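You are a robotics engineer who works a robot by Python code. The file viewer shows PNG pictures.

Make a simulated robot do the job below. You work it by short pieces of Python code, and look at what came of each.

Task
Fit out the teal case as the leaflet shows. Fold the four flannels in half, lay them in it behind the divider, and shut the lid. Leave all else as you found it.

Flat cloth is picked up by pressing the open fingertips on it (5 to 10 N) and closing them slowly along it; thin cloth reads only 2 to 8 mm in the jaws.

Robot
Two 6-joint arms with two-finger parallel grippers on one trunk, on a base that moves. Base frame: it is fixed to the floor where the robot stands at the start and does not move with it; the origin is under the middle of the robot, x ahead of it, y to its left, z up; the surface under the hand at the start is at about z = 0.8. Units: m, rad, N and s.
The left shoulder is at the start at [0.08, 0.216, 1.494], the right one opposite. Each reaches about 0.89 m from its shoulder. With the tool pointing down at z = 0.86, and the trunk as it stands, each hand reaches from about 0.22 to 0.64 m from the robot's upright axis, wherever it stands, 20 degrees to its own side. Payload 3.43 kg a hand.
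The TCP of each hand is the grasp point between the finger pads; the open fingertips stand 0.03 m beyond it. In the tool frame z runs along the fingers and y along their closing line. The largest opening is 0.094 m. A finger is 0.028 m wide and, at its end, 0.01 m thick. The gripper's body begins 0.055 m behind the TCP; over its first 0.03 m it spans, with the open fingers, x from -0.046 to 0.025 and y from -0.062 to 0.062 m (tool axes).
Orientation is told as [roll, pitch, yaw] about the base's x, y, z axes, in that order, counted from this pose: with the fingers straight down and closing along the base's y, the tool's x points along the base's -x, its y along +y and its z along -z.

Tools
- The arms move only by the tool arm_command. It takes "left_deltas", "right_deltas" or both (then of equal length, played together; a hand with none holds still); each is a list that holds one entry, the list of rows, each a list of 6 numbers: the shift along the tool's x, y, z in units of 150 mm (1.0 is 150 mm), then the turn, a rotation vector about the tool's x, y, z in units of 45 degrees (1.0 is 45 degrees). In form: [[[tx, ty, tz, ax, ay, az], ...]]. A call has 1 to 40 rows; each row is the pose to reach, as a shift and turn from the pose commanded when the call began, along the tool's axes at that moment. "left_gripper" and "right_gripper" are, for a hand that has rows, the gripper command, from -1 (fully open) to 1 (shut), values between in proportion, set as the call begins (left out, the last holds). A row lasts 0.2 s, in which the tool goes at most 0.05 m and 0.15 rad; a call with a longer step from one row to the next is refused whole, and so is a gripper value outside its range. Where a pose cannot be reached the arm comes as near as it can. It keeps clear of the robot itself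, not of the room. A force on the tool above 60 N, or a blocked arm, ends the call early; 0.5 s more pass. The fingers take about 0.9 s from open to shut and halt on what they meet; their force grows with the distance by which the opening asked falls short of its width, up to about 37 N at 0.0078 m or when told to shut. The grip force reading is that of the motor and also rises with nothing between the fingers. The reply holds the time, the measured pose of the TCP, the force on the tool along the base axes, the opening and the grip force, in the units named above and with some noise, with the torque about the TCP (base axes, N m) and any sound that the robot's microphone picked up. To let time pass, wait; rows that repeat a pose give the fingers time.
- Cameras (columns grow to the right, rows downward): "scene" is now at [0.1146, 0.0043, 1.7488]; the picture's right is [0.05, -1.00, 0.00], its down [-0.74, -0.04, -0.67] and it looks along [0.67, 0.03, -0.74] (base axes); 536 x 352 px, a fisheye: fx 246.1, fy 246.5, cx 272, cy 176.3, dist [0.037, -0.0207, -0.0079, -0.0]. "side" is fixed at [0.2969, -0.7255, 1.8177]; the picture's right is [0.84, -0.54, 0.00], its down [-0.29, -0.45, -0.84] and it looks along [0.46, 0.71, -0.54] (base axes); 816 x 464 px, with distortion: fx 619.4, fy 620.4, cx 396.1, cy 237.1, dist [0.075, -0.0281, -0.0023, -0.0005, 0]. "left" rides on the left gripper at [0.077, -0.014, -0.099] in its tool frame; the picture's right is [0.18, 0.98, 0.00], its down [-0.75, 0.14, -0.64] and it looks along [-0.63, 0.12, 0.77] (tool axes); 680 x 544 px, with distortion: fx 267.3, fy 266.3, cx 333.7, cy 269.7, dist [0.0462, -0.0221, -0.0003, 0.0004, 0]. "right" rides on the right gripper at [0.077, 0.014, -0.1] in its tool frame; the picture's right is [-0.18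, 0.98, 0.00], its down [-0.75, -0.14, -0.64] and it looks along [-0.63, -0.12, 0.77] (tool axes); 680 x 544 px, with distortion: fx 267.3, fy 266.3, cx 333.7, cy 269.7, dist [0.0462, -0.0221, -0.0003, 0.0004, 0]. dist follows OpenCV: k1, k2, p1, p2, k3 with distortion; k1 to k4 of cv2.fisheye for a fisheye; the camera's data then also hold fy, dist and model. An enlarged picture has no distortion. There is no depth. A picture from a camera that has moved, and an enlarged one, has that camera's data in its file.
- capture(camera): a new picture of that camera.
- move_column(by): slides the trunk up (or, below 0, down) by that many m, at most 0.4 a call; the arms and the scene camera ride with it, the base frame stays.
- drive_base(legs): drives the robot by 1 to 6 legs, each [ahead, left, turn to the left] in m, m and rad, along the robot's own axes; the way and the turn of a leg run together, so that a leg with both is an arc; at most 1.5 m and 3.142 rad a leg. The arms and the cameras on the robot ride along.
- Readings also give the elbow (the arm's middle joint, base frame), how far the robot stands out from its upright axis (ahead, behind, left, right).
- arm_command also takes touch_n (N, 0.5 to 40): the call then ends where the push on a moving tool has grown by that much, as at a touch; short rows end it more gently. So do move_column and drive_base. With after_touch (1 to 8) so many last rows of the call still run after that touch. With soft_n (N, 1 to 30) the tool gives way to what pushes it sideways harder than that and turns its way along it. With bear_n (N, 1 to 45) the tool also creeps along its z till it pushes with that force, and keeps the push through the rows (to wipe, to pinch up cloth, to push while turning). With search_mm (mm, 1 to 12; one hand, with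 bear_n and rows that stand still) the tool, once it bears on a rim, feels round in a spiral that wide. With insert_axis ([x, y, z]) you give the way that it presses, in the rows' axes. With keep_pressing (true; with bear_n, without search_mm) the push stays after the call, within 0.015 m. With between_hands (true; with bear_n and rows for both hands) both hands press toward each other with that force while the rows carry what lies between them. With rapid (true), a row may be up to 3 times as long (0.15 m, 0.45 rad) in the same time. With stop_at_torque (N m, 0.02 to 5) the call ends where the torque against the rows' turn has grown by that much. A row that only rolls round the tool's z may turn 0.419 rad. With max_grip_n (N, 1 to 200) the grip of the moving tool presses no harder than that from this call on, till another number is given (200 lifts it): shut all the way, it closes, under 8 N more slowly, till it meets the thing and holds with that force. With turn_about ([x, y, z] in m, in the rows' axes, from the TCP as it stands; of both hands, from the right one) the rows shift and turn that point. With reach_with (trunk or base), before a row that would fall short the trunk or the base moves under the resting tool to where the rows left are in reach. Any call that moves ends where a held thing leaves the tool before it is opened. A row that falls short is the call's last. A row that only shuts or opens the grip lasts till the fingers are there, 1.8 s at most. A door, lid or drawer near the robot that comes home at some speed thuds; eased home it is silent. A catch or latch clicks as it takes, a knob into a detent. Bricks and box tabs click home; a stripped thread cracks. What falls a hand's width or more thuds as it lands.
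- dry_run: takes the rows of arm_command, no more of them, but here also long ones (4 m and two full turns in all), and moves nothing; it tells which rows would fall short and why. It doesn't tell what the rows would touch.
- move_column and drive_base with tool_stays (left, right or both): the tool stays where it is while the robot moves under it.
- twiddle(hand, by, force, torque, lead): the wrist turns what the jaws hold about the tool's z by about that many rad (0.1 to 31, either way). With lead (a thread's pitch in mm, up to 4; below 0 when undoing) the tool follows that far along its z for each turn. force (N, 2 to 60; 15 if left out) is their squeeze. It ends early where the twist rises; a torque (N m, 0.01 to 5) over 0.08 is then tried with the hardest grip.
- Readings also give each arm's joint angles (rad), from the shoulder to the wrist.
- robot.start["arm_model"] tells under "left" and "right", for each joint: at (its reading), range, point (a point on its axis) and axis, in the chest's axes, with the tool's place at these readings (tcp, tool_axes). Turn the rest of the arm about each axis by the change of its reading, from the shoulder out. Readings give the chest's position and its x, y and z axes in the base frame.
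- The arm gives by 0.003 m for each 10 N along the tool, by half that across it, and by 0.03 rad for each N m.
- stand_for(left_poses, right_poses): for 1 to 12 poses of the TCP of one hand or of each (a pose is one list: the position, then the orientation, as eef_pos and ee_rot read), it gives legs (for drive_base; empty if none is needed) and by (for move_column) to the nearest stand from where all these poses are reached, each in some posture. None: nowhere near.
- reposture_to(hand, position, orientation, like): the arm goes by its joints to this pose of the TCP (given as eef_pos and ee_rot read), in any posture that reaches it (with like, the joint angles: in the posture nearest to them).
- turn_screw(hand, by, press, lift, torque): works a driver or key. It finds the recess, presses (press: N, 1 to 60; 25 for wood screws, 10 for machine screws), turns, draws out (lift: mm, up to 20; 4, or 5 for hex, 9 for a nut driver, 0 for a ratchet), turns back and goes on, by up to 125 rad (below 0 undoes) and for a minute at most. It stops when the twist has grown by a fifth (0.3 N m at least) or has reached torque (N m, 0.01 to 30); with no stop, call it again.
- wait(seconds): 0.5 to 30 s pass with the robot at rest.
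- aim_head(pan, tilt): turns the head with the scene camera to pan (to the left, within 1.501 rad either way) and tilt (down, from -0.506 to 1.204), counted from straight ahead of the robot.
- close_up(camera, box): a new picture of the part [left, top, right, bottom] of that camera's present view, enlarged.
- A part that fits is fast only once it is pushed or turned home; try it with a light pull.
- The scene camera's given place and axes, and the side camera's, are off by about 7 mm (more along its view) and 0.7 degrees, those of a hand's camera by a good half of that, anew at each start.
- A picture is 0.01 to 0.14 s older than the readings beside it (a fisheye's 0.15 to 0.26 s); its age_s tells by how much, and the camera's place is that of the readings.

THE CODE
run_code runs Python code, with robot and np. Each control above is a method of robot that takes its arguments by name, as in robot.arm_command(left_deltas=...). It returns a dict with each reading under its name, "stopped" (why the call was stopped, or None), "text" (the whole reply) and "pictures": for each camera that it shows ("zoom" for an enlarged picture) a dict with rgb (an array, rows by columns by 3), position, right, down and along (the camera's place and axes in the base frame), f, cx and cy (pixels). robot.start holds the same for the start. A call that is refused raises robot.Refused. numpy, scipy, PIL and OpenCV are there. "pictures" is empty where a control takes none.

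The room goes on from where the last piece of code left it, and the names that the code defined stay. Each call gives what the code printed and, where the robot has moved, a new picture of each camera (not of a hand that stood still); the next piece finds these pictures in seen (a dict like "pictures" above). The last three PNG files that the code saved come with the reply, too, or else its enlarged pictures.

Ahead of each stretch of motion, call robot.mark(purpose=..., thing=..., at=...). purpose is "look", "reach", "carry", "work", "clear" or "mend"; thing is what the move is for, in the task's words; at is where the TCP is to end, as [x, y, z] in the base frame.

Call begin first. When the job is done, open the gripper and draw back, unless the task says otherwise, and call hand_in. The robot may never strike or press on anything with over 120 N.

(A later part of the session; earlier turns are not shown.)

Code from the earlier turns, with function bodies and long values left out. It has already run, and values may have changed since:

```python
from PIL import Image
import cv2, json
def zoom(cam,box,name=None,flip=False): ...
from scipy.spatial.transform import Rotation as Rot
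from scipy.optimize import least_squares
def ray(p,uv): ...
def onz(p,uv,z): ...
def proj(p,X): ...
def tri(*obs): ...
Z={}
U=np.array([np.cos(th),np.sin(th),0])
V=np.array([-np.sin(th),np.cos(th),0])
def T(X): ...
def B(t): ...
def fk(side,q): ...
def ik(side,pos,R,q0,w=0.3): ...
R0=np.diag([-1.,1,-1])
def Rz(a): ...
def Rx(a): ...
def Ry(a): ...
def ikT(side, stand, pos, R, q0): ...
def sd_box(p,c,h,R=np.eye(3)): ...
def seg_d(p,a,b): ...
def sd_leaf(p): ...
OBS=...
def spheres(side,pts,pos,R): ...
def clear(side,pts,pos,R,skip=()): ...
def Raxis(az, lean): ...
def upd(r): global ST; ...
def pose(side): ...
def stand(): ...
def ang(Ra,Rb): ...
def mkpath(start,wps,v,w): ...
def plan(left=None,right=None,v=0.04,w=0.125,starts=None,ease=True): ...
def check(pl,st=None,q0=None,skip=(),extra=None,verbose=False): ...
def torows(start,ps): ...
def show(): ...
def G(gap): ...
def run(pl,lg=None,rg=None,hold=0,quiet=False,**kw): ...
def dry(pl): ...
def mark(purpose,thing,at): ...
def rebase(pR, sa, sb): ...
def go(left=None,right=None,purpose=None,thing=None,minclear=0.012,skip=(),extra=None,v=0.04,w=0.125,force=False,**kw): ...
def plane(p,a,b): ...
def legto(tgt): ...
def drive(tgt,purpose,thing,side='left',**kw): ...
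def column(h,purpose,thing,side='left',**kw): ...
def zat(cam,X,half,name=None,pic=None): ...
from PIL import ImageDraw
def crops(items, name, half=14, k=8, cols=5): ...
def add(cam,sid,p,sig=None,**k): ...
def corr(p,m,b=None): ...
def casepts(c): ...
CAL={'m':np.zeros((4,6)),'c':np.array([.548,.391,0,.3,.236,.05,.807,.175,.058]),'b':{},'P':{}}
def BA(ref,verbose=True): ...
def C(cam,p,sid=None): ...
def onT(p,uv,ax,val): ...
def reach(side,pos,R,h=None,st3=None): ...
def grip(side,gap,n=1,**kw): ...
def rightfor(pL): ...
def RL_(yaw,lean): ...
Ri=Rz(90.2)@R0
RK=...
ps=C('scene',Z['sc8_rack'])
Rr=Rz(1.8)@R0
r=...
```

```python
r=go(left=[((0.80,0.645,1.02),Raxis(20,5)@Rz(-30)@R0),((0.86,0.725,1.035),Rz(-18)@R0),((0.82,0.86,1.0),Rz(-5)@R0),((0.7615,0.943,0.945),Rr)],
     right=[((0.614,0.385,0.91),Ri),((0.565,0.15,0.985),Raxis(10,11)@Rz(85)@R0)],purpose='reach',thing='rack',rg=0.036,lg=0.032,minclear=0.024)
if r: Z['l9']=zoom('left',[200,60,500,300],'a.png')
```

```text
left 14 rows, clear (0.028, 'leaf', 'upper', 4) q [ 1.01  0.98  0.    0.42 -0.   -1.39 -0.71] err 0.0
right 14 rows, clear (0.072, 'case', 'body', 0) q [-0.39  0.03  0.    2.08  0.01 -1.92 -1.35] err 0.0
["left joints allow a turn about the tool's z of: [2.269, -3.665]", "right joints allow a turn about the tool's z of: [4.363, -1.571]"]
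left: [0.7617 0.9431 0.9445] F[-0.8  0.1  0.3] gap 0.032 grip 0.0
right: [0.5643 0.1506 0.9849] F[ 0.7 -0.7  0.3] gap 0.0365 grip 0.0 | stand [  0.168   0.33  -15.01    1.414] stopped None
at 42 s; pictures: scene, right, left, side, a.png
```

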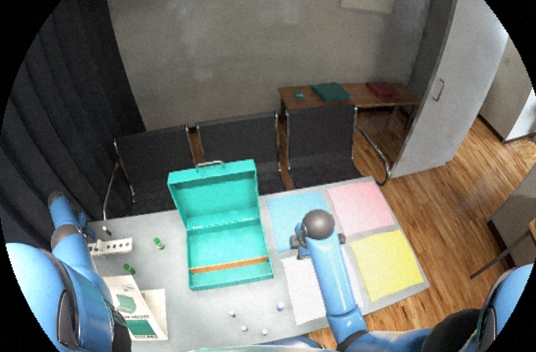

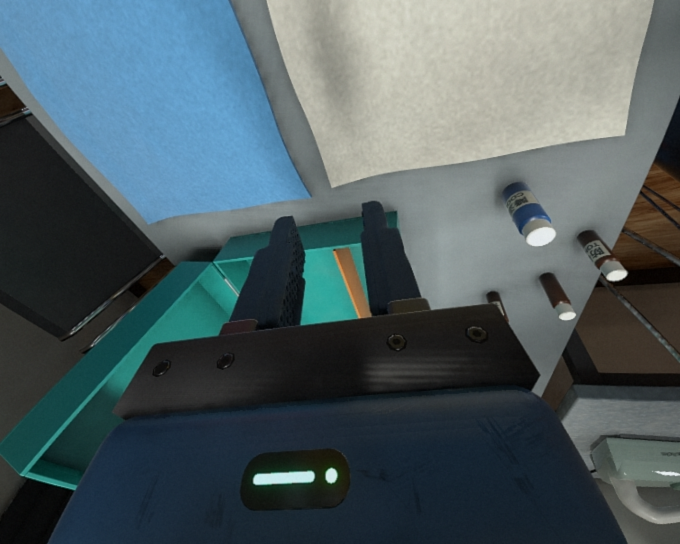

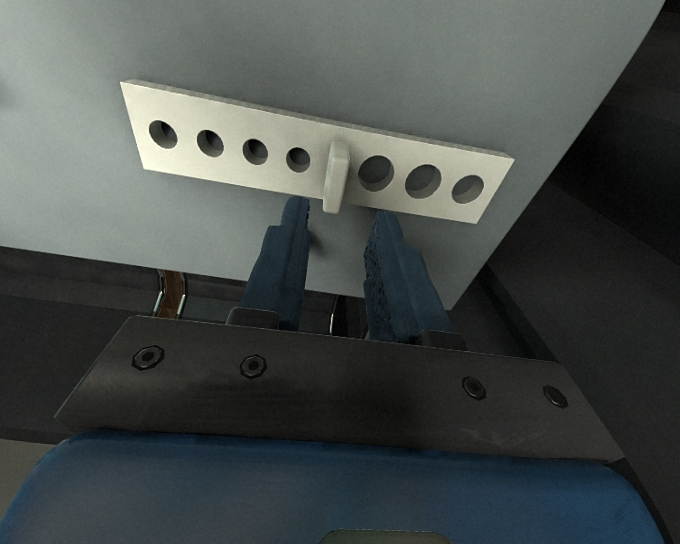

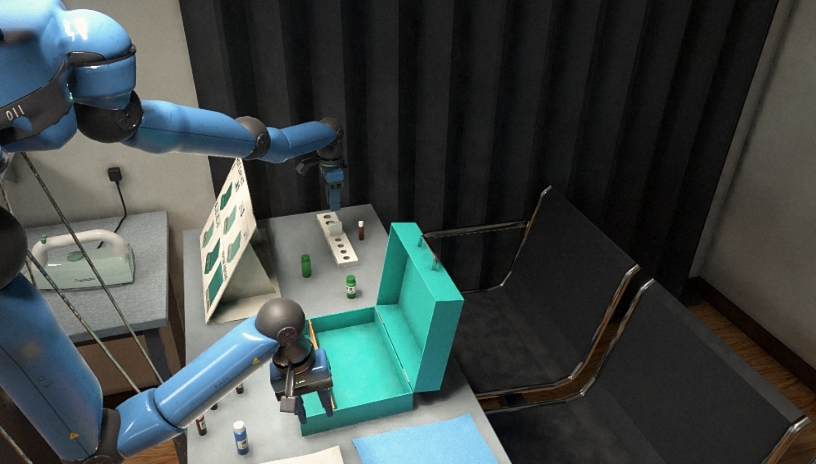

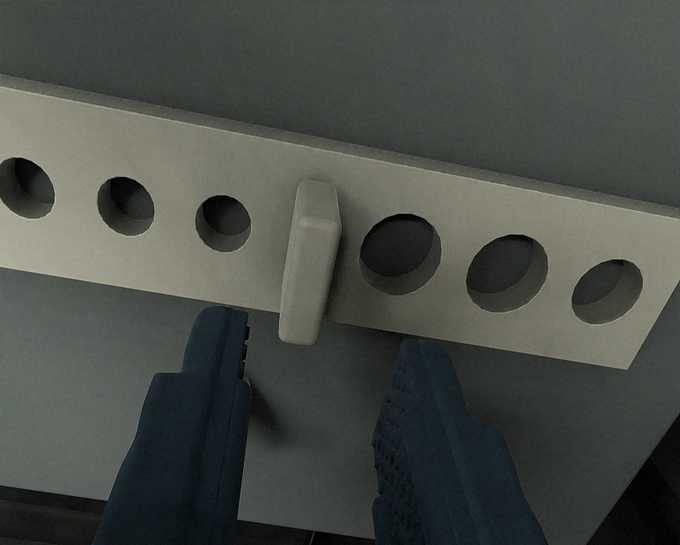

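```python
S9=seen
def ortho(p,z,ur,vr,res,name=None,grid=0.01,gain=1.0):
    us=np.arange(ur[1],ur[0],-res);vs=np.arange(vr[1],vr[0],-res)
    UU,VV=np.meshgrid(us,vs,indexing='ij');X=UU[...,None]*U+VV[...,None]*V+np.array([0,0,z])
    uv=proj(p,X.reshape(-1,3)).reshape(len(us),len(vs),2).astype(np.float32)
    im=cv2.remap(p['rgb'],uv[...,0],uv[...,1],cv2.INTER_CUBIC)
    if name:
        t=Image.fromarray(np.clip(im*gain,0,255).astype(np.uint8));d=ImageDraw.Draw(t)
        for u in np.arange(np.ceil(ur[0]/grid),ur[1]/grid)*grid:
            y=(ur[1]-u)/res;d.line([(0,y),(8,y)],fill='red');d.text((10,y-5),f'{u:.2f}',fill='red')
        for v in np.arange(np.ceil(vr[0]/grid),vr[1]/grid)*grid:
            x=(vr[1]-v)/res;d.line([(x,0),(x,8)],fill='red');d.text((x-10,10),f'{v:.2f}',fill='red')
        t.save(name)
    return im,us,vs
Z['l9b']=zoom('left',[105,40,535,260],'b.png');p9=C('left',Z['l9b'])
im,us,vs=ortho(p9,0.8168,(0.71,0.82),(0.77,1.10),0.0003,'a.png',grid=0.02)
def holes(im,us,vs,guess,r0):
    g=cv2.GaussianBlur(im.astype(np.float32).mean(2),(0,0),1.0);res=us[0]-us[1];out=[]
    for (u,v),r in zip(guess,r0):
        for it in range(3):
            pts=[]
            for a in np.linspace(0,2*np.pi,48,endpoint=False):
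                rr=np.linspace(r-.003,r+.003,41);y=(us[0]-(u+rr*np.cos(a)))/res;x=(vs[0]-(v+rr*np.sin(a)))/res
                pr=cv2.remap(g,x[None].astype(np.float32),y[None].astype(np.float32),cv2.INTER_LINEAR)[0];k=np.gradient(pr).argmax()
                pts.append([u+rr[k]*np.cos(a),v+rr[k]*np.sin(a)])
            pts=np.array(pts);s=least_squares(lambda x:np.linalg.norm(pts-x[:2],axis=1)-x[2],[u,v,r],loss='cauchy',f_scale=.0003);u,v,r=s.x
        out.append([u,v,r,np.median(np.abs(s.fun))])
    return np.array(out)
H0=holes(im,us,vs,[(0.7658,0.8135),(0.7646,0.846),(0.7636,0.879),(0.7625,0.9125),(0.7605,0.975),(0.759,1.016),(0.758,1.055)],[.01]*4+[.014,.014,.012]);print(H0)
p=C('left',Z['l9']);print('tab',[onT(p,uv,2,.859) for uv in [(299,216),(340,220),(278,342),(317,346)]],[onT(p,uv,2,.817) for uv in [(298,181),(334,184)]])
```

```text
[[0.7658 0.8124 0.0095 0.    ]
 [0.7648 0.8454 0.0096 0.    ]
 [0.7638 0.8786 0.0095 0.    ]
 [0.7627 0.9116 0.0096 0.    ]
 [0.7607 0.9748 0.0146 0.0001]
 [0.7594 1.0149 0.0145 0.    ]
 [0.7582 1.0541 0.0126 0.    ]]
tab [array([0.7422, 0.9346, 0.859 ]), array([0.741, 0.946, 0.859]), array([0.7813, 0.9358, 0.859 ]), array([0.7801, 0.9482, 0.859 ])] [array([0.7439, 0.9344, 0.817 ]), array([0.7423, 0.9463, 0.817 ])]
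at 42 s; pictures: b.png, a.png
```

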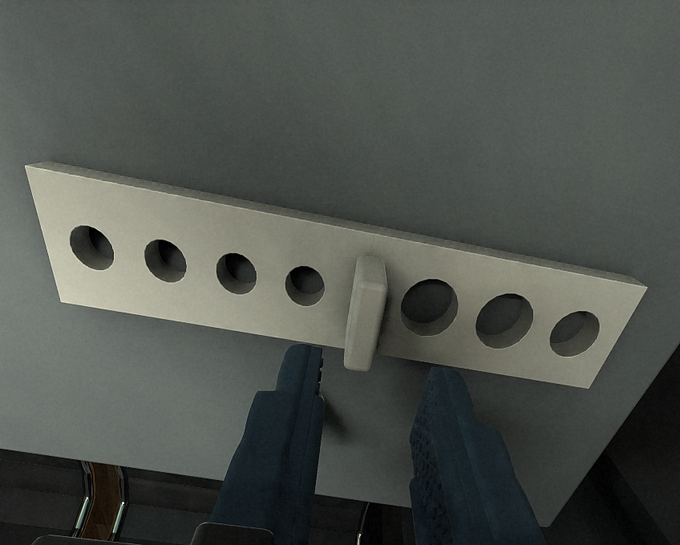

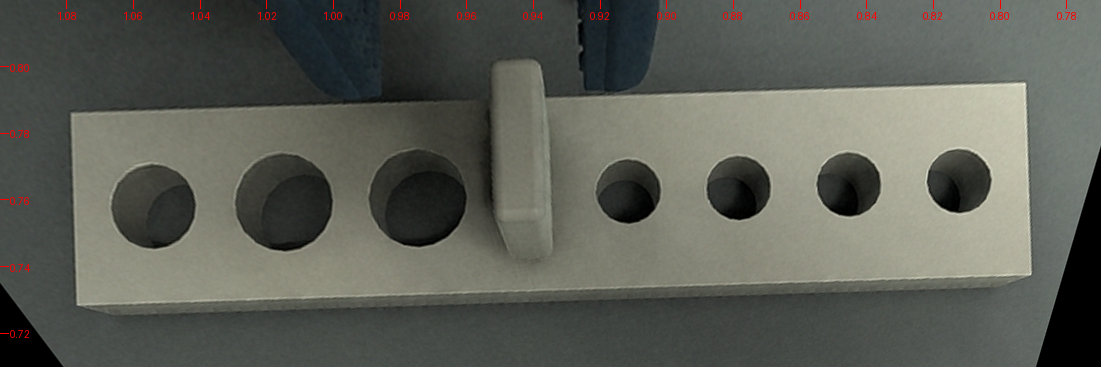

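```python
def sd_leaf(p):
    q=p[:,[0,2]];a,b,c=np.array([.362,.802]),np.array([.526,1.066]),np.array([.568,.802])
    d=np.minimum(seg_d(q,a,b),seg_d(q,b,c))
    ins=(np.cross(b-a,q-a)<0)&(np.cross(c-b,q-b)<0);d=np.where(ins,0,d)
    return np.hypot(d,np.maximum(np.maximum(.643-p[:,1],p[:,1]-1.07),0))
OBS['leaf']=sd_leaf
OBS['g1']=lambda p:seg_d(p,np.array([.6466,.7853,.81]),np.array([.6466,.7853,.85]))-.014
OBS['g2']=lambda p:seg_d(p,np.array([.7435,.6583,.81]),np.array([.7435,.6583,.85]))-.014
OBS['v4']=lambda p:seg_d(p,np.array([.8363,.9248,.81]),np.array([.8363,.9248,.852]))-.01
x=reach('left',(0.7616,0.941,0.862),Rr,1.337);print(x)
if x[0]=='ok' and x[3][0][0]>0.015:
    column(1.337,'reach','rack')
    r=go(left=[((0.7616,0.941,0.862),Rr)],purpose='reach',thing='rack',v=0.01)
    if r:
        grip('left',0.0,n=2);zoom('left',[105,100,535,320],'a.png')
```

```text
('ok', np.float64(0.0), array([ 1.  ,  0.98,  0.  ,  0.39, -0.  , -1.37, -0.71]), [(0.041, 'leaf', 'upper'), (0.063, 'v4', 'body'), (0.115, 'table', 'body')])
left: [0.7616 0.9435 0.8681] F[-0.1  0.2  1. ] gap 0.032 grip 0.1
right: [0.565  0.1504 0.9083] F[0.5 0.2 0.3] gap 0.0365 grip 0.1 | stand [  0.168   0.33  -15.01    1.337] stopped None
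left 2 rows, clear (0.041, 'leaf', 'upper', 0) q [ 1.    0.98  0.    0.39 -0.   -1.37 -0.71] err 0.0
["left joints allow a turn about the tool's z of: [2.269, -3.665]"]
left: [0.7613 0.9404 0.8617] F[0.  0.6 1.9] gap 0.032 grip 0.1
right: [0.5649 0.1502 0.9079] F[0.5 0.3 0.4] gap 0.0365 grip 0.1 | stand [  0.168   0.33  -15.01    1.337] stopped None
["left joints allow a turn about the tool's z of: [2.269, -3.665]"]
left: [0.7616 0.9405 0.8615] F[0.6 1.1 1.6] gap 0.0166 grip 37.1
right: [0.5648 0.1503 0.9079] F[0.6 0.2 0.4] gap 0.0365 grip 0.1 | stand [  0.168   0.33  -15.01    1.337] stopped None
at 45 s; pictures: scene, right, left, side, a.png
```

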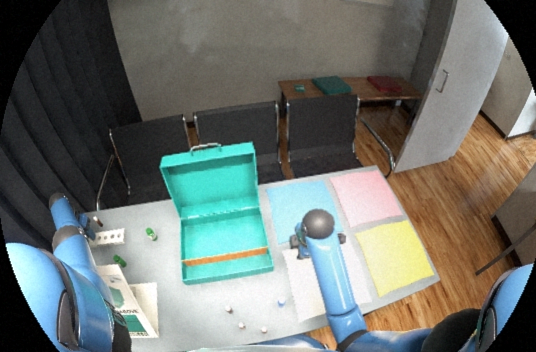

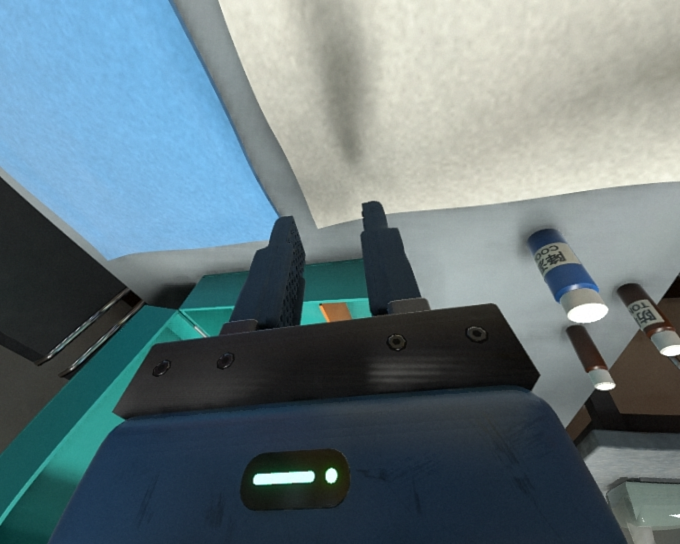

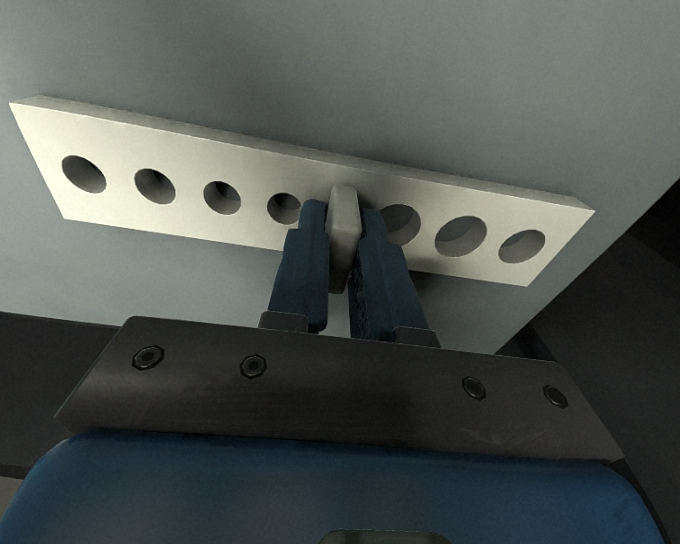

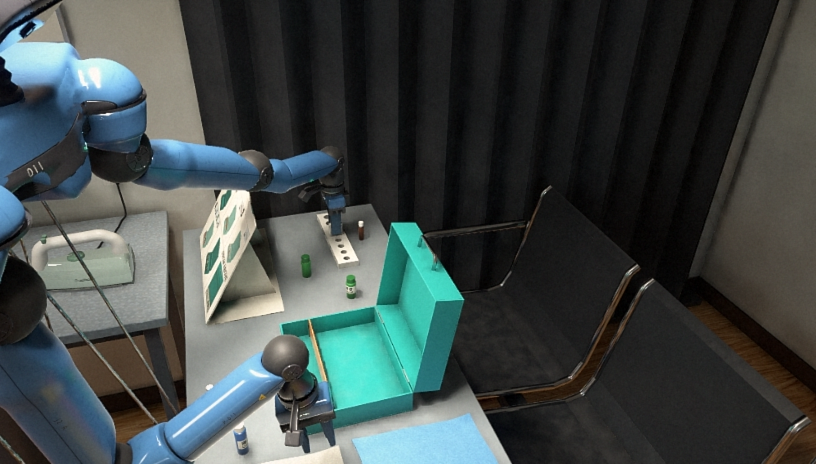

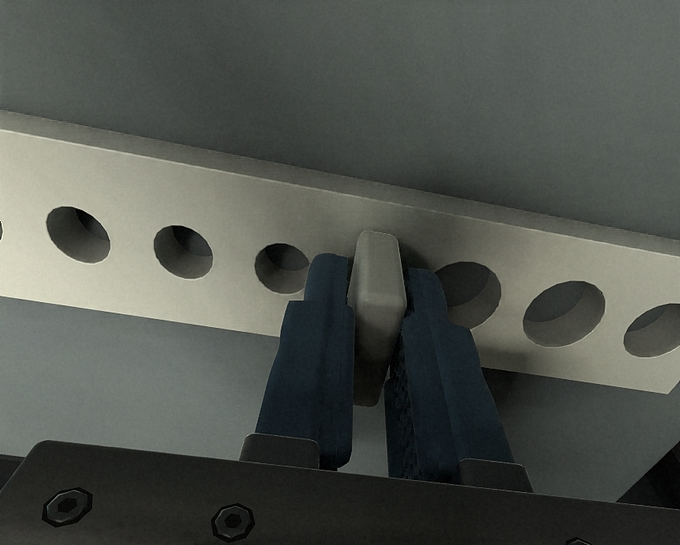

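```python
S10=seen;pK=pose('left')
rk=np.array([[0.7619,0.9346,0]])+np.array([[a,b,z] for a in (-.0288,.0288) for b in np.linspace(-.1433,.1433,7) for z in (.801,.817)])@Rz(1.83).T
RKL=(rk-pK[0])@pK[1]
p=C('left',S10['left']);print([onT(p,uv,2,.8168) for uv in [(8.5,103),(63,219),(594.5,211),(528,286)]])
column(1.50,'carry','rack')
OBS['div']=lambda p:sd_box(p,np.array([.614,.389,.83]),np.array([.002,.143,.024]))
wps=[((0.775,0.83,1.03),Rz(-12)@R0),((0.72,0.66,1.03),Rz(-35)@R0),((0.64,0.49,1.0),Rz(-75)@R0),((0.595,0.405,0.965),Rz(-140)@R0),((0.5785,0.3826,0.93),Rz(-179.8)@R0)]
r=go(left=wps,purpose='carry',thing='rack',extra={'left':RKL},minclear=0.012,w=0.12)
```

```text
[array([0.7384, 0.789 , 0.8168]), array([0.7965, 0.7901, 0.8168]), array([0.7289, 1.0756, 0.8168]), array([0.7861, 1.0783, 0.8168])]
left: [0.7616 0.9404 1.0247] F[-0.3  0.1 -0.3] gap 0.0166 grip 36.6
right: [0.565  0.1499 1.0705] F[ 0.   0.  -0.7] gap 0.0365 grip 0.0 | stand [  0.168   0.33  -15.01    1.501] stopped None
left 30 rows, clear (0.01, 'lid', 'load', 12) q [-0.19 -0.13  0.    1.81  0.   -1.68 -2.68] err 0.0
left hand would fall short: row 30 (row 30: joint 6 at its end (1 is at the shoulder); short by 0.001 m and 0.593 rad; another posture of the arm reaches the last pose; with reach_with the robot looks for a place from which the rows are in reach)
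NOT RUN
at 48 s; pictures: scene, right, left, side
```

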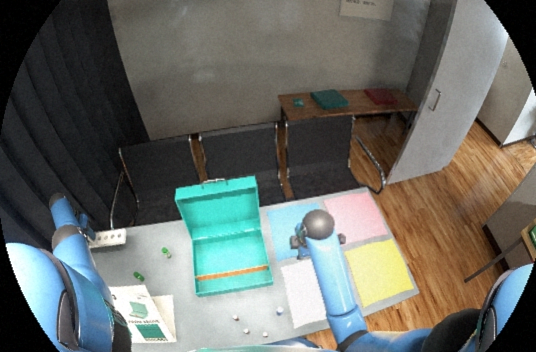

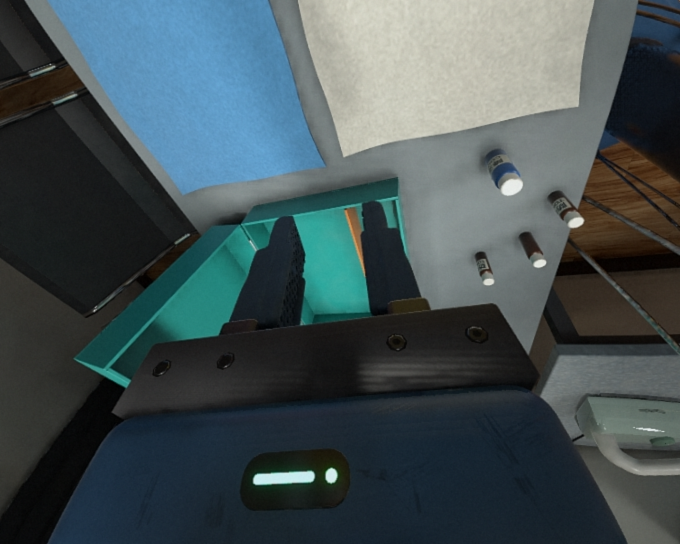

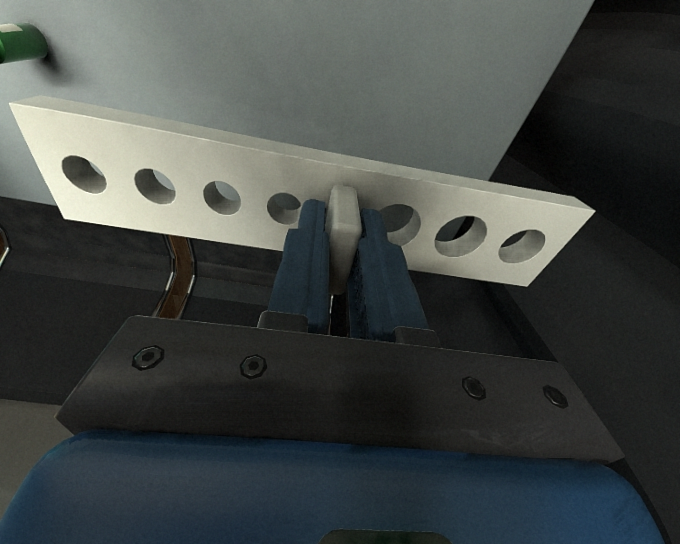

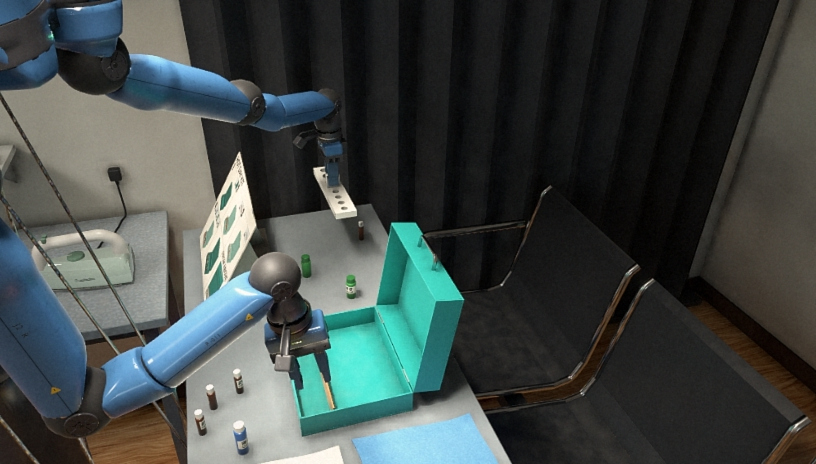

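```python
def torows(start,ps):
    p0,Ra=start;out=[];prev=np.zeros(3)
    for p,R in ps:
        rv=Rot.from_matrix(Ra.T@R).as_rotvec();n=np.linalg.norm(rv)
        if n>1:
            alt=rv-2*np.pi*rv/n
            if np.linalg.norm(alt-prev)<np.linalg.norm(rv-prev): rv=alt
        prev=rv;out.append([float(x) for x in np.r_[Ra.T@(p-p0)/.15,rv/(np.pi/4)]])
    return out
wps=[((0.76,0.82,1.03),Rz(-10)@R0),((0.695,0.66,1.03),Rz(-28)@R0),((0.62,0.48,1.0),Rz(-68)@R0),((0.59,0.405,0.965),Rz(-135)@R0),((0.5785,0.3826,0.93),Rz(-179.8)@R0)]
r=go(left=wps,purpose='carry',thing='rack',extra={'left':RKL},minclear=0.012,w=0.12)
```

```text
left 31 rows, clear (0.015, 'case', 'load', 30) q [-0.19 -0.13  0.    1.81  0.   -1.68 -2.68] err 0.0
["left joints allow a turn about the tool's z of: [0.175, -5.585]"]
left: [0.5787 0.3825 0.9307] F[-0.4  0.9 -0.3] gap 0.0166 grip 37.2
right: [0.5645 0.1502 1.0712] F[ 0.1 -0.6 -0.6] gap 0.0365 grip 0.0 | stand [  0.168   0.33  -15.01    1.501] stopped None
at 54 s; pictures: scene, left, side
```

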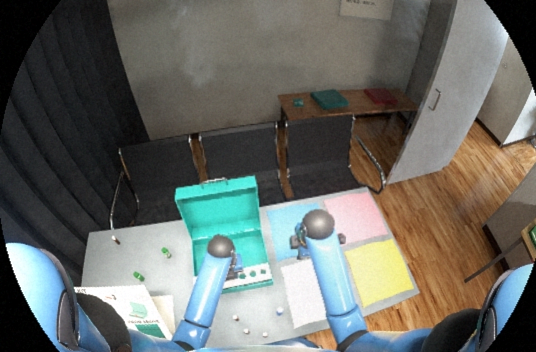

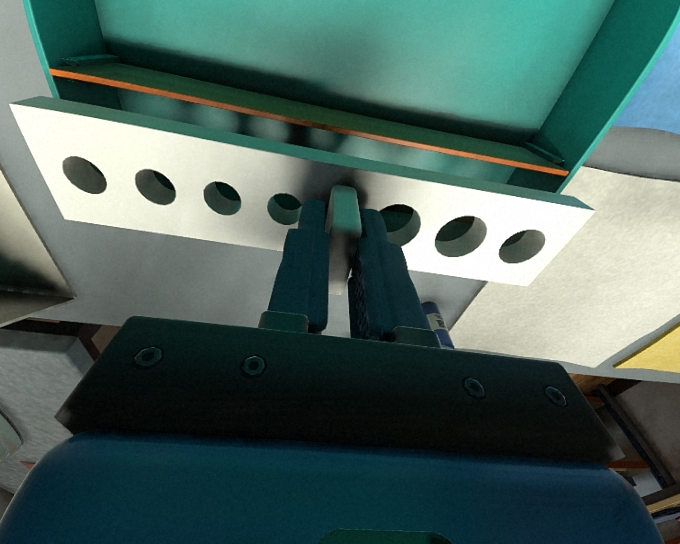

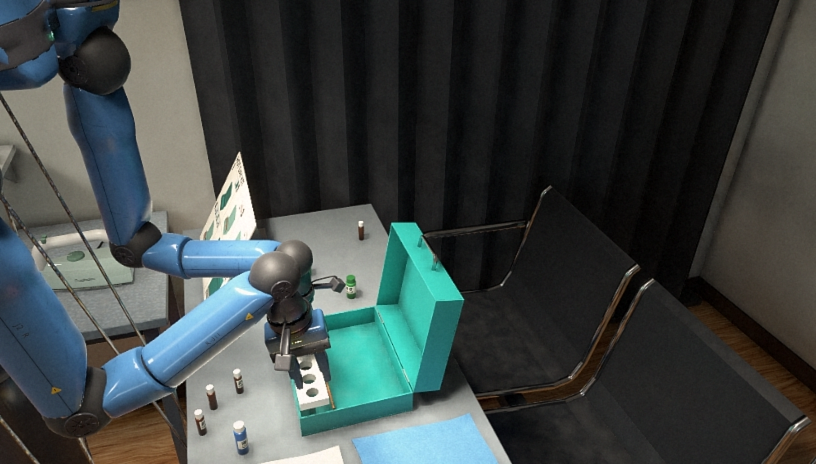

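```python
S11=seen
Z['l11a']=zoom('left',[0,40,130,144],'a.png');Z['l11b']=zoom('left',[490,130,620,234],'b.png');Z['sc11']=zoom('scene',[185,240,285,305],'c.png')
```

```text
at 54 s; pictures: a.png, b.png, c.png
```

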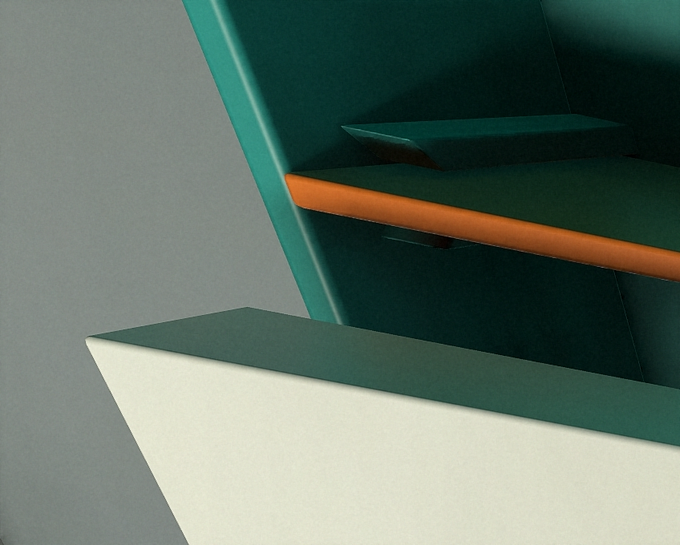

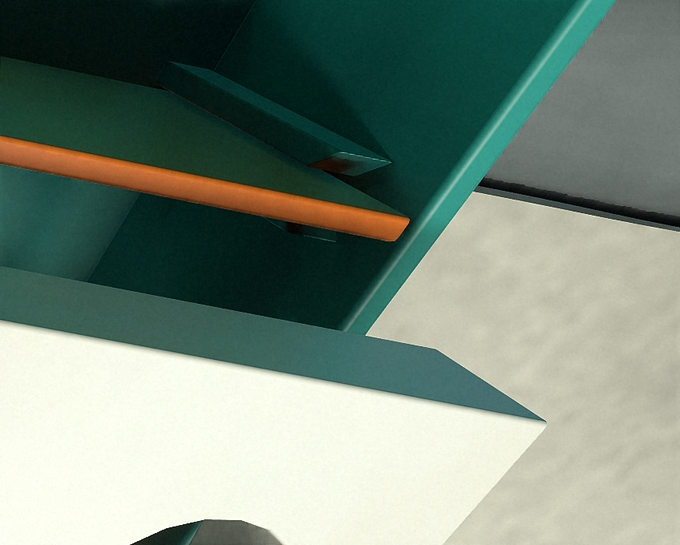

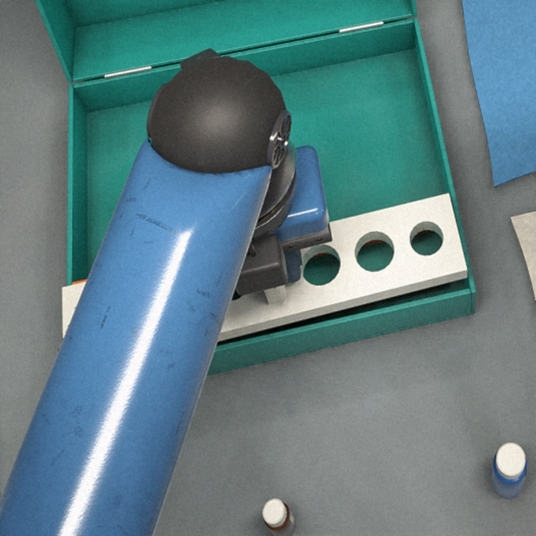

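```python
pa,pb=C('left',Z['l11a']),C('left',Z['l11b']);pL=pose('left')
ztop=0.8168+pL[0][2]-pK[0][2];print(ztop)
for zz in (ztop,ztop+.001):
    a=onT(pa,(85,338),2,zz);b=onT(pb,(547,422),2,zz);print('rack back corners',a,b,np.linalg.norm(a-b),'bottom',onT(pa,(247,307),1,a[1]),onT(pb,(437,349),1,b[1]))
print('ribs L',onT(pa,(341,126),2,.8455),onT(pa,(381,238),2,.8455),'R',onT(pb,(392,162),2,.8458),onT(pb,(337,241),2,.8458))
print('div top L',onT(pa,(285,175),2,.8535),onT(pa,(300,206),2,.8535),'R',onT(pb,(410,220),2,.8535),onT(pb,(394,241),2,.8535))
print('rim inner L',onT(pa,(340,315),2,.8544),'R',onT(pb,(345,327),2,.8544))
W=RKL@pL[1].T+pL[0];print('model',W[[1,13,15,27]])
p=C('scene',Z['sc11']);print('scene: rack',onT(p,(449,193),2,ztop),onT(p,(468,269),2,ztop),'FR',onT(p,(476,290),2,.8544))
print(Rot.from_matrix(pL[1]@R0.T).as_euler('xyz',degrees=True))
```

```text
0.8859999999999998
rack back corners [0.6045 0.5299 0.886 ] [0.6058 0.2426 0.886 ] 0.2873916178490141 bottom [0.6047 0.5299 0.8683] [0.6061 0.2426 0.8687]
rack back corners [0.6048 0.529  0.887 ] [0.6062 0.2437 0.887 ] 0.2852707319402829 bottom [0.605  0.529  0.8695] [0.6064 0.2437 0.8698]
ribs L [0.6181 0.532  0.8455] [0.6081 0.532  0.8455] R [0.6199 0.2425 0.8458] [0.6101 0.2424 0.8458]
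div top L [0.614  0.5333 0.8535] [0.6114 0.533  0.8535] R [0.6156 0.2424 0.8535] [0.613  0.2424 0.8535]
rim inner L [0.6017 0.5325 0.8544] R [0.6026 0.2415 0.8544]
model [[0.6071 0.5317 0.8859]
 [0.608  0.2451 0.8868]
 [0.5495 0.5315 0.8856]
 [0.5504 0.245  0.8864]]
scene: rack [0.6106 0.2479 0.886 ] [0.5532 0.2454 0.886 ] FR [0.5473 0.2405 0.8544]
[   0.1719    0.1719 -179.6184]
at 54 s; pictures: none, as the robot has not moved
```

```python
Z['sd11']=zoom('side',[288,385,348,435],'a.png');Z['r11']=zoom('right',[320,165,420,245],'b.png')
for nm,pp,ps in (('S10',S10['left'],pK),('S11',S11['left'],pL),('z',Z['l11a'],pL),('z',Z['l11b'],pL)):
    print(nm,ps[1].T@(T(pp['position'])-ps[0]),ps[1].T@T(pp['along']),ps[1].T@T(pp['right']))
```

```text
S10 [ 0.0784 -0.0154 -0.0988] [-0.6322  0.1167  0.766 ] [0.1833 0.983  0.0016]
S11 [ 0.0759 -0.0134 -0.099 ] [-0.6296  0.1192  0.7677] [ 0.1833  0.9831 -0.0022]
z [ 0.0759 -0.0134 -0.099 ] [-0.6296  0.1192  0.7677] [ 0.1833  0.9831 -0.0022]
z [ 0.0759 -0.0134 -0.099 ] [-0.6296  0.1192  0.7677] [ 0.1833  0.9831 -0.0022]
at 54 s; pictures: a.png, b.png
```

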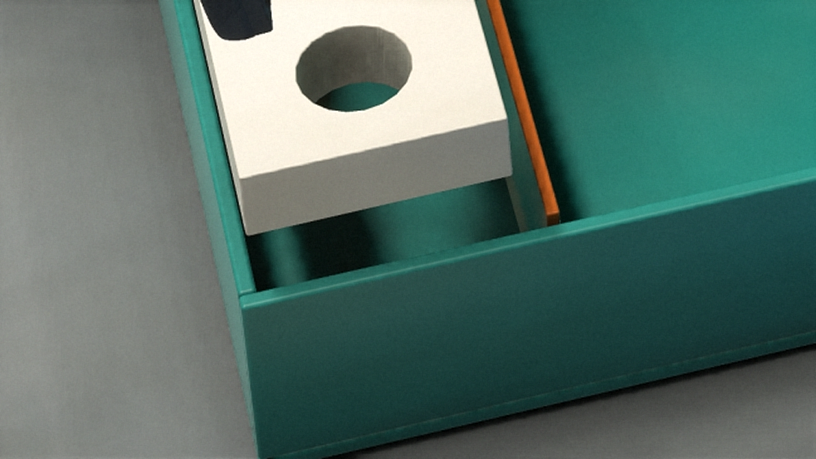

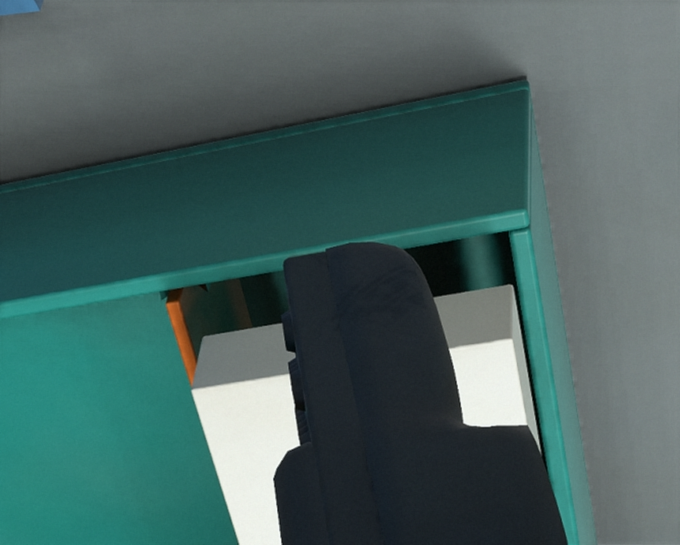

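```python
a,b=C('side',Z['sd11']),C('right',Z['r11'])
for n,(x,y) in dict(botF=((246,236),(513,285)),botB=((512,176),(203,336)),topB=((507,119),(191,388)),FR=((240,297),(528,210)),innerF=((255,292),(510,232))).items():
    X,e=tri((a,x),(b,y));print(n,T(X),e,'| side',onT(a,x,2,T(X)[2]),'right',onT(b,y,2,T(X)[2]))
print('front wall inner edge',onT(a,(255,292),2,.8544),onT(a,(191,0),2,.8544),'rack front bottom',onT(a,(246,236),2,.869),'div',onT(a,(548,215),2,.8535),onT(a,(559,212),2,.8535))
print('right cam ribs',onT(b,(207,290),2,.8458),onT(b,(160,301),2,.8458))
```

```text
botF [0.549  0.2485 0.8666] [0.0001, 0.0001] | side [0.549  0.2485 0.8666] right [0.5489 0.2485 0.8666]
botB [0.6068 0.2477 0.8682] [0.0001, 0.0001] | side [0.6067 0.2476 0.8682] right [0.6069 0.2478 0.8682]
topB [0.6066 0.2472 0.8863] [0.0001, 0.0001] | side [0.6065 0.2471 0.8863] right [0.6067 0.2473 0.8863]
FR [0.5451 0.2371 0.8611] [0.0004, 0.0004] | side [0.5455 0.2371 0.8611] right [0.5448 0.237  0.8611]
innerF [0.5494 0.2464 0.8513] [0.0001, 0.0001] | side [0.5494 0.2464 0.8513] right [0.5493 0.2463 0.8513]
front wall inner edge [0.5492 0.2436 0.8544] [0.5489 0.3318 0.8544] rack front bottom [0.5489 0.2463 0.869 ] div [0.6139 0.2479 0.8535] [0.6164 0.248  0.8535]
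right cam ribs [0.6099 0.2509 0.8458] [0.62   0.2516 0.8458]
at 54 s; pictures: none, as the robot has not moved
```

```python
Rk=Rz(-179.65)@R0
r=go(left=[((0.5803,0.3826,0.921),Rk),((0.5803,0.3826,0.862),Rk)],purpose='carry',thing='rack',v=0.008,touch_n=8)
zoom('scene',[185,240,285,305],'a.png')
```

```text
left 10 rows, clear (0.063, 'case', 'body', 9) q [-0.19 -0.11  0.    1.57  0.   -1.47 -2.69] err 0.0
["left joints allow a turn about the tool's z of: [0.175, -5.585]", "stopped in row 10 (left hand): the force on the tool changed by as much as was asked; the commanded pose now lies on the row's line, as far along as the tool got"]
left: [0.5806 0.3827 0.8674] F[-0.4  0.6  2.8] gap 0.0166 grip 37.1
right: [0.5646 0.1501 1.0711] F[-0.6 -0.5 -0.1] gap 0.0365 grip 0.1 | stand [  0.168   0.33  -15.01    1.501] stopped stopped in row 10 (left hand): the force on the tool changed by as much as was asked; the commanded pose now lies on the row's line, as far along as the tool got
at 58 s; pictures: scene, left, side, a.png
```

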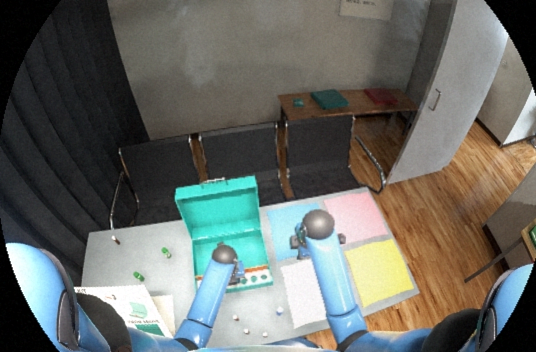

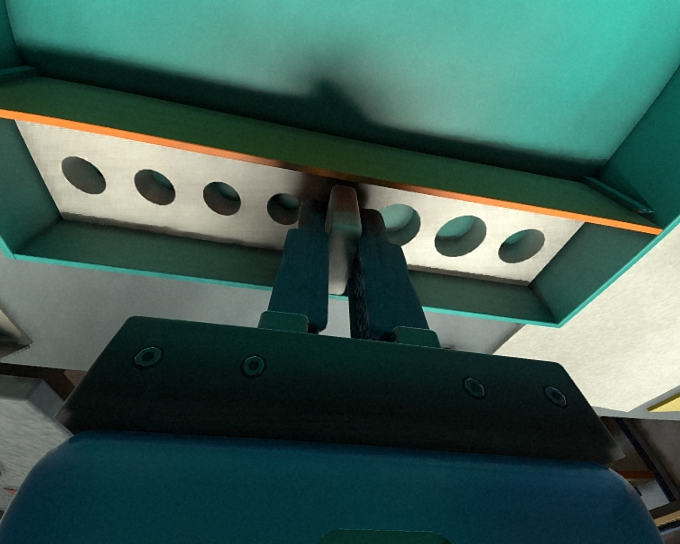

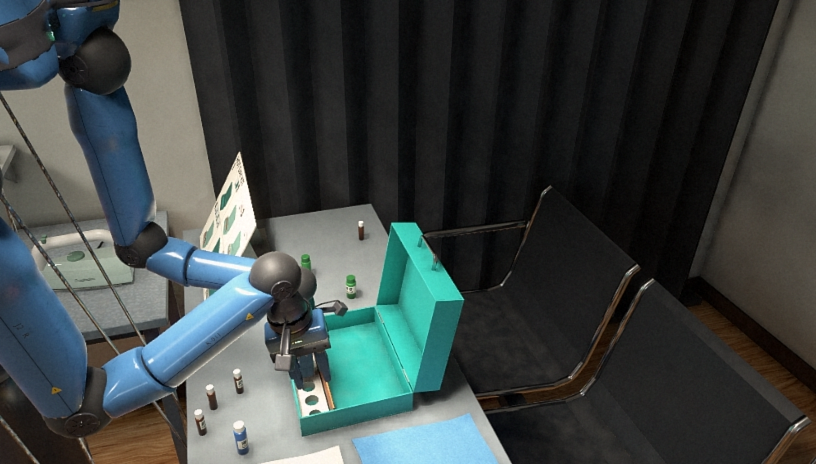

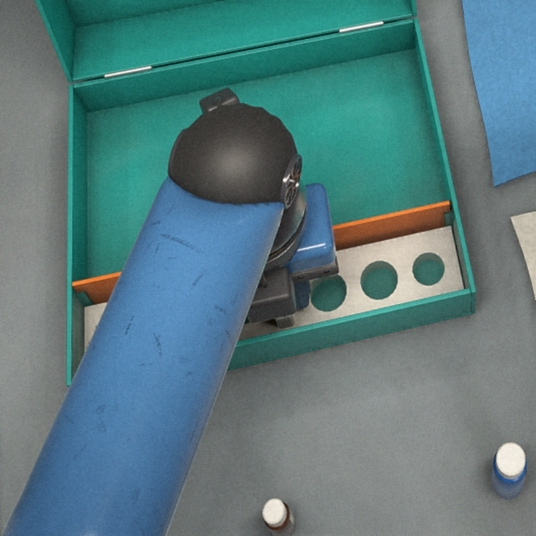

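```python
def sil(p,uv,c):
    o,d=ray(p,uv);o=T(o);d=T(d);t=(np.array(c[:2])-o[:2])@d[:2]/(d[:2]@d[:2]);X=o+t*d
    return round(float(np.cross(d[:2]/np.linalg.norm(d[:2]),X[:2]-c[:2])),4),round(float(X[2]),4)
P_=CAL['P'];p=C('right',Z['r3_caps'])
print('blue',[sil(p,uv,P_['blue']) for uv in [(72,72),(160,42),(123,233),(231,208),(133,240),(228,218),(147,281),(245,262)]])
print('v3',[sil(p,uv,P_['v3']) for uv in [(380,197),(443,167),(449,317),(533,299),(461,324),(530,308),(484,368),(561,351)]])
p=C('left',Z['l6_g2'])
print('g2',[sil(p,uv,P_['g2']) for uv in [(175,262),(330,125),(275,395),(448,255),(290,395),(450,275),(322,440),(480,310)]])
p=C('side',Z['sd_rack'])
print('g1',[sil(p,uv,np.array([.6466,.7853])) for uv in [(151,385),(215,378),(154,380),(209,372),(153,352),(207,346)]])
print('v4',[sil(p,uv,np.array([.8363,.9248])) for uv in [(530,235),(566,233),(527,155),(564,153),(530,148),(560,147),(529,125),(560,123)]])
for n,side,h,pos,R in [('g2','left',1.5,(0.7435,0.658,0.882),Rz(-90)@R0),('h5','left',1.5,(0.58,0.348,0.885),Rz(-90)@R0),('h6','left',1.5,(0.58,0.308,0.885),Rz(-90)@R0),('blue','right',1.5,(0.43,0.242,0.885),Rz(90)@R0),('blue','right',1.5,(0.43,0.242,0.96),Rz(90)@R0),('h7','right',1.5,(0.58,0.269,0.885),Rz(90)@R0),
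   ('v3','right',1.5,(0.356,0.31,0.875),Rz(90)@R0),('v2','right',1.5,(0.38,0.37,0.875),Rz(90)@R0),('v1','right',1.5,(0.436,0.40,0.875),Rz(90)@R0),('v1','left',1.5,(0.436,0.40,0.875),Rz(-90)@R0),('h1','left',1.5,(0.58,0.505,0.875),Raxis(90,20)@Rz(90)@R0),('v4','left',1.39,(0.833,0.922,0.87),Raxis(37,20)@Rz(37)@R0)]:
    print(n,side,reach(side,pos,R,h))
```

```text
blue [(-0.0112, 0.8012), (0.0115, 0.7993), (-0.0113, 0.8609), (0.0115, 0.86), (-0.0098, 0.8634), (0.0102, 0.8625), (-0.0096, 0.8758), (0.0099, 0.8754)]
v3 [(-0.0086, 0.8036), (0.0077, 0.7997), (-0.0084, 0.8461), (0.0086, 0.8463), (-0.0069, 0.8488), (0.0071, 0.8485), (-0.0073, 0.862), (0.0077, 0.8614)]
g2 [(-0.0141, 0.8021), (0.0132, 0.8056), (-0.0132, 0.8488), (0.0126, 0.8516), (-0.0117, 0.8509), (0.0113, 0.855), (-0.0117, 0.8638), (0.011, 0.8651)]
g1 [(0.0128, 0.8464), (-0.0137, 0.847), (0.0114, 0.8488), (-0.0115, 0.8502), (0.0107, 0.8628), (-0.0116, 0.8633)]
v4 [(0.0081, 0.7992), (-0.0085, 0.7997), (0.0083, 0.8426), (-0.0086, 0.8431), (0.0068, 0.8463), (-0.0069, 0.8464), (0.0069, 0.8586), (-0.0072, 0.8592)]
g2 left ('ok', np.float64(0.0), array([ 0.57,  0.34,  0.  ,  1.08, -0.  , -1.42, -1.88]), [(0.045, 'leaf', 'fore'), (0.074, 'lid', 'body'), (0.076, 'g2', 'body')])
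h5 left ('ok', np.float64(0.0), array([-0.28, -0.07,  0.  ,  1.62,  0.  , -1.54, -1.02]), [(0.086, 'case', 'body'), (0.09, 'div', 'body'), (0.138, 'table', 'body')])
h6 left ('ok', np.float64(0.0), array([-0.38, -0.01,  0.  ,  1.55,  0.  , -1.54, -0.93]), [(0.086, 'case', 'body'), (0.09, 'div', 'body'), (0.138, 'table', 'body')])
blue right ('ok', np.float64(0.0), array([-0.79, -0.2 ,  0.  ,  1.74,  0.  , -1.54, -1.04]), [(0.101, 'case', 'body'), (0.138, 'table', 'body'), (0.148, 'div', 'body')])
blue right ('ok', np.float64(0.0), array([-0.79, -0.21,  0.  ,  1.98,  0.  , -1.77, -1.04]), [(0.169, 'case', 'body'), (0.201, 'div', 'body'), (0.213, 'table', 'body')])
h7 right ('ok', np.float64(0.0), array([-0.67,  0.21,  0.  ,  1.28,  0.  , -1.49, -1.16]), [(0.086, 'case', 'body'), (0.09, 'div', 'body'), (0.138, 'table', 'body')])
v3 right ("SHORT (row 1: the arm would meet the robot's body; short by 0.026 m and 0.01", np.float64(0.0), array([-1.16, -0.23,  0.  ,  1.73,  0.  , -1.5 , -0.67]), [(0.128, 'table', 'body'), (0.148, 'case', 'body'), (0.208, 'div', 'body')])
v2 right ("SHORT (row 1: the arm would meet the robot's body; short by 0.073 m and 0.05", np.float64(0.0), array([-1.22, -0.06,  0.  ,  1.57,  0.  , -1.51, -0.62]), [(0.128, 'case', 'body'), (0.128, 'table', 'body'), (0.186, 'div', 'body')])
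v1 right ("SHORT (row 1: the arm would meet the robot's body; short by 0.067 m and 0.05", np.float64(0.0), array([-1.14,  0.1 ,  0.  ,  1.38,  0.  , -1.49, -0.69]), [(0.089, 'case', 'body'), (0.128, 'table', 'body'), (0.137, 'div', 'body')])
v1 left ('ok', np.float64(0.0), array([-0.45, -0.47,  0.  ,  1.9 ,  0.  , -1.43, -0.85]), [(0.089, 'case', 'body'), (0.128, 'table', 'body'), (0.136, 'leaf', 'cam')])
h1 left ('SHORT (row 1: joint 6 at its end (1 is at the shoulder); short by 0.101 m an', np.float64(0.2344), array([-1.2 , -0.66,  0.  ,  1.81, -0.46, -1.46, -3.  ]), [(0.064, 'case', 'body'), (0.067, 'div', 'cam'), (0.114, 'leaf', 'body')])
v4 left ('SHORT (row 1: joint 6 at its end (1 is at the shoulder); short by 0.558 m an', np.float64(0.1229), array([ 0.95,  0.73,  0.  ,  0.73, -2.86,  1.09, -3.  ]), [(0.02, 'leaf', 'upper'), (0.067, 'v4', 'body'), (0.106, 'g1', 'cam')])
at 58 s; pictures: scene, side
```

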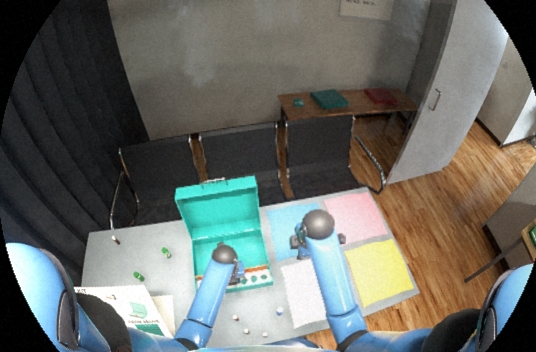

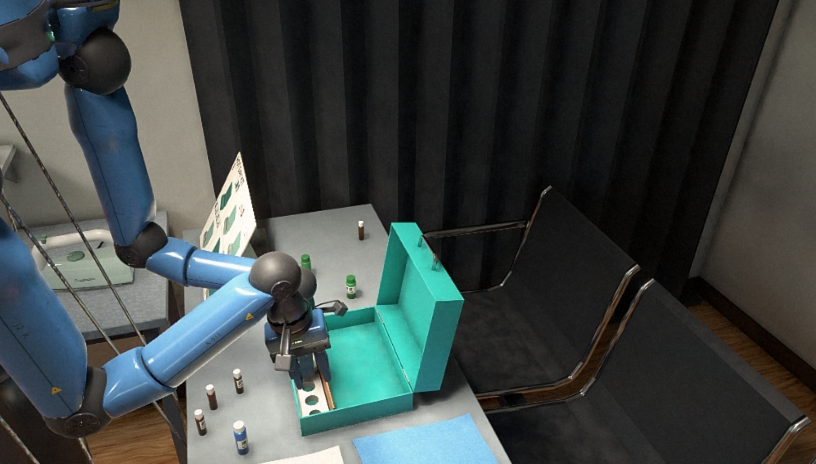

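```python
mark('clear','rack',pose('left')[0])
grip('left',0.032,n=1)
RLb=Rz(-90)@R0;RRb=Rz(90)@R0
r=go(left=[((0.5806,0.385,0.915),Rz(-178)@R0),((0.65,0.51,0.95),Rz(-135)@R0),((0.7435,0.6583,0.918),RLb)],right=[((0.4304,0.2419,0.93),RRb)],purpose='reach',thing='green and blue bottles',lg=0.042,rg=0.04)
if r:
    Z['lg2']=zoom('left',[270,110,410,250],'a.png');Z['rbl']=zoom('right',[255,110,395,250],'b.png');Z['sc12']=zoom('scene',[190,255,280,300],'c.png')
```

```text
["left joints allow a turn about the tool's z of: [0.175, -5.585]"]
left: [0.5807 0.3827 0.867 ] F[-0.7  0.5  2.4] gap 0.0317 grip 0.2
right: [0.5646 0.1502 1.0712] F[-0.6 -0.5 -0.1] gap 0.0365 grip 0.0 | stand [  0.168   0.33  -15.01    1.501] stopped None
left 15 rows, clear (0.044, 'lid', 'body', 12) q [ 0.57  0.32  0.    1.23 -0.   -1.55 -1.88] err 0.0
right 15 rows, clear (0.141, 'case', 'body', 14) q [-0.79 -0.21  0.    1.89  0.   -1.67 -1.04] err 0.0
["left joints allow a turn about the tool's z of: [1.047, -4.887]", "right joints allow a turn about the tool's z of: [4.014, -1.92]"]
left: [0.7437 0.6581 0.9202] F[-0.2 -0.5 -0.1] gap 0.0419 grip 0.0
right: [0.4303 0.242  0.9298] F[ 0.2 -0.4  0.2] gap 0.0403 grip 0.2 | stand [  0.168   0.33  -15.01    1.501] stopped None
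at 62 s; pictures: scene, right, left, side, a.png, b.png, c.png
```

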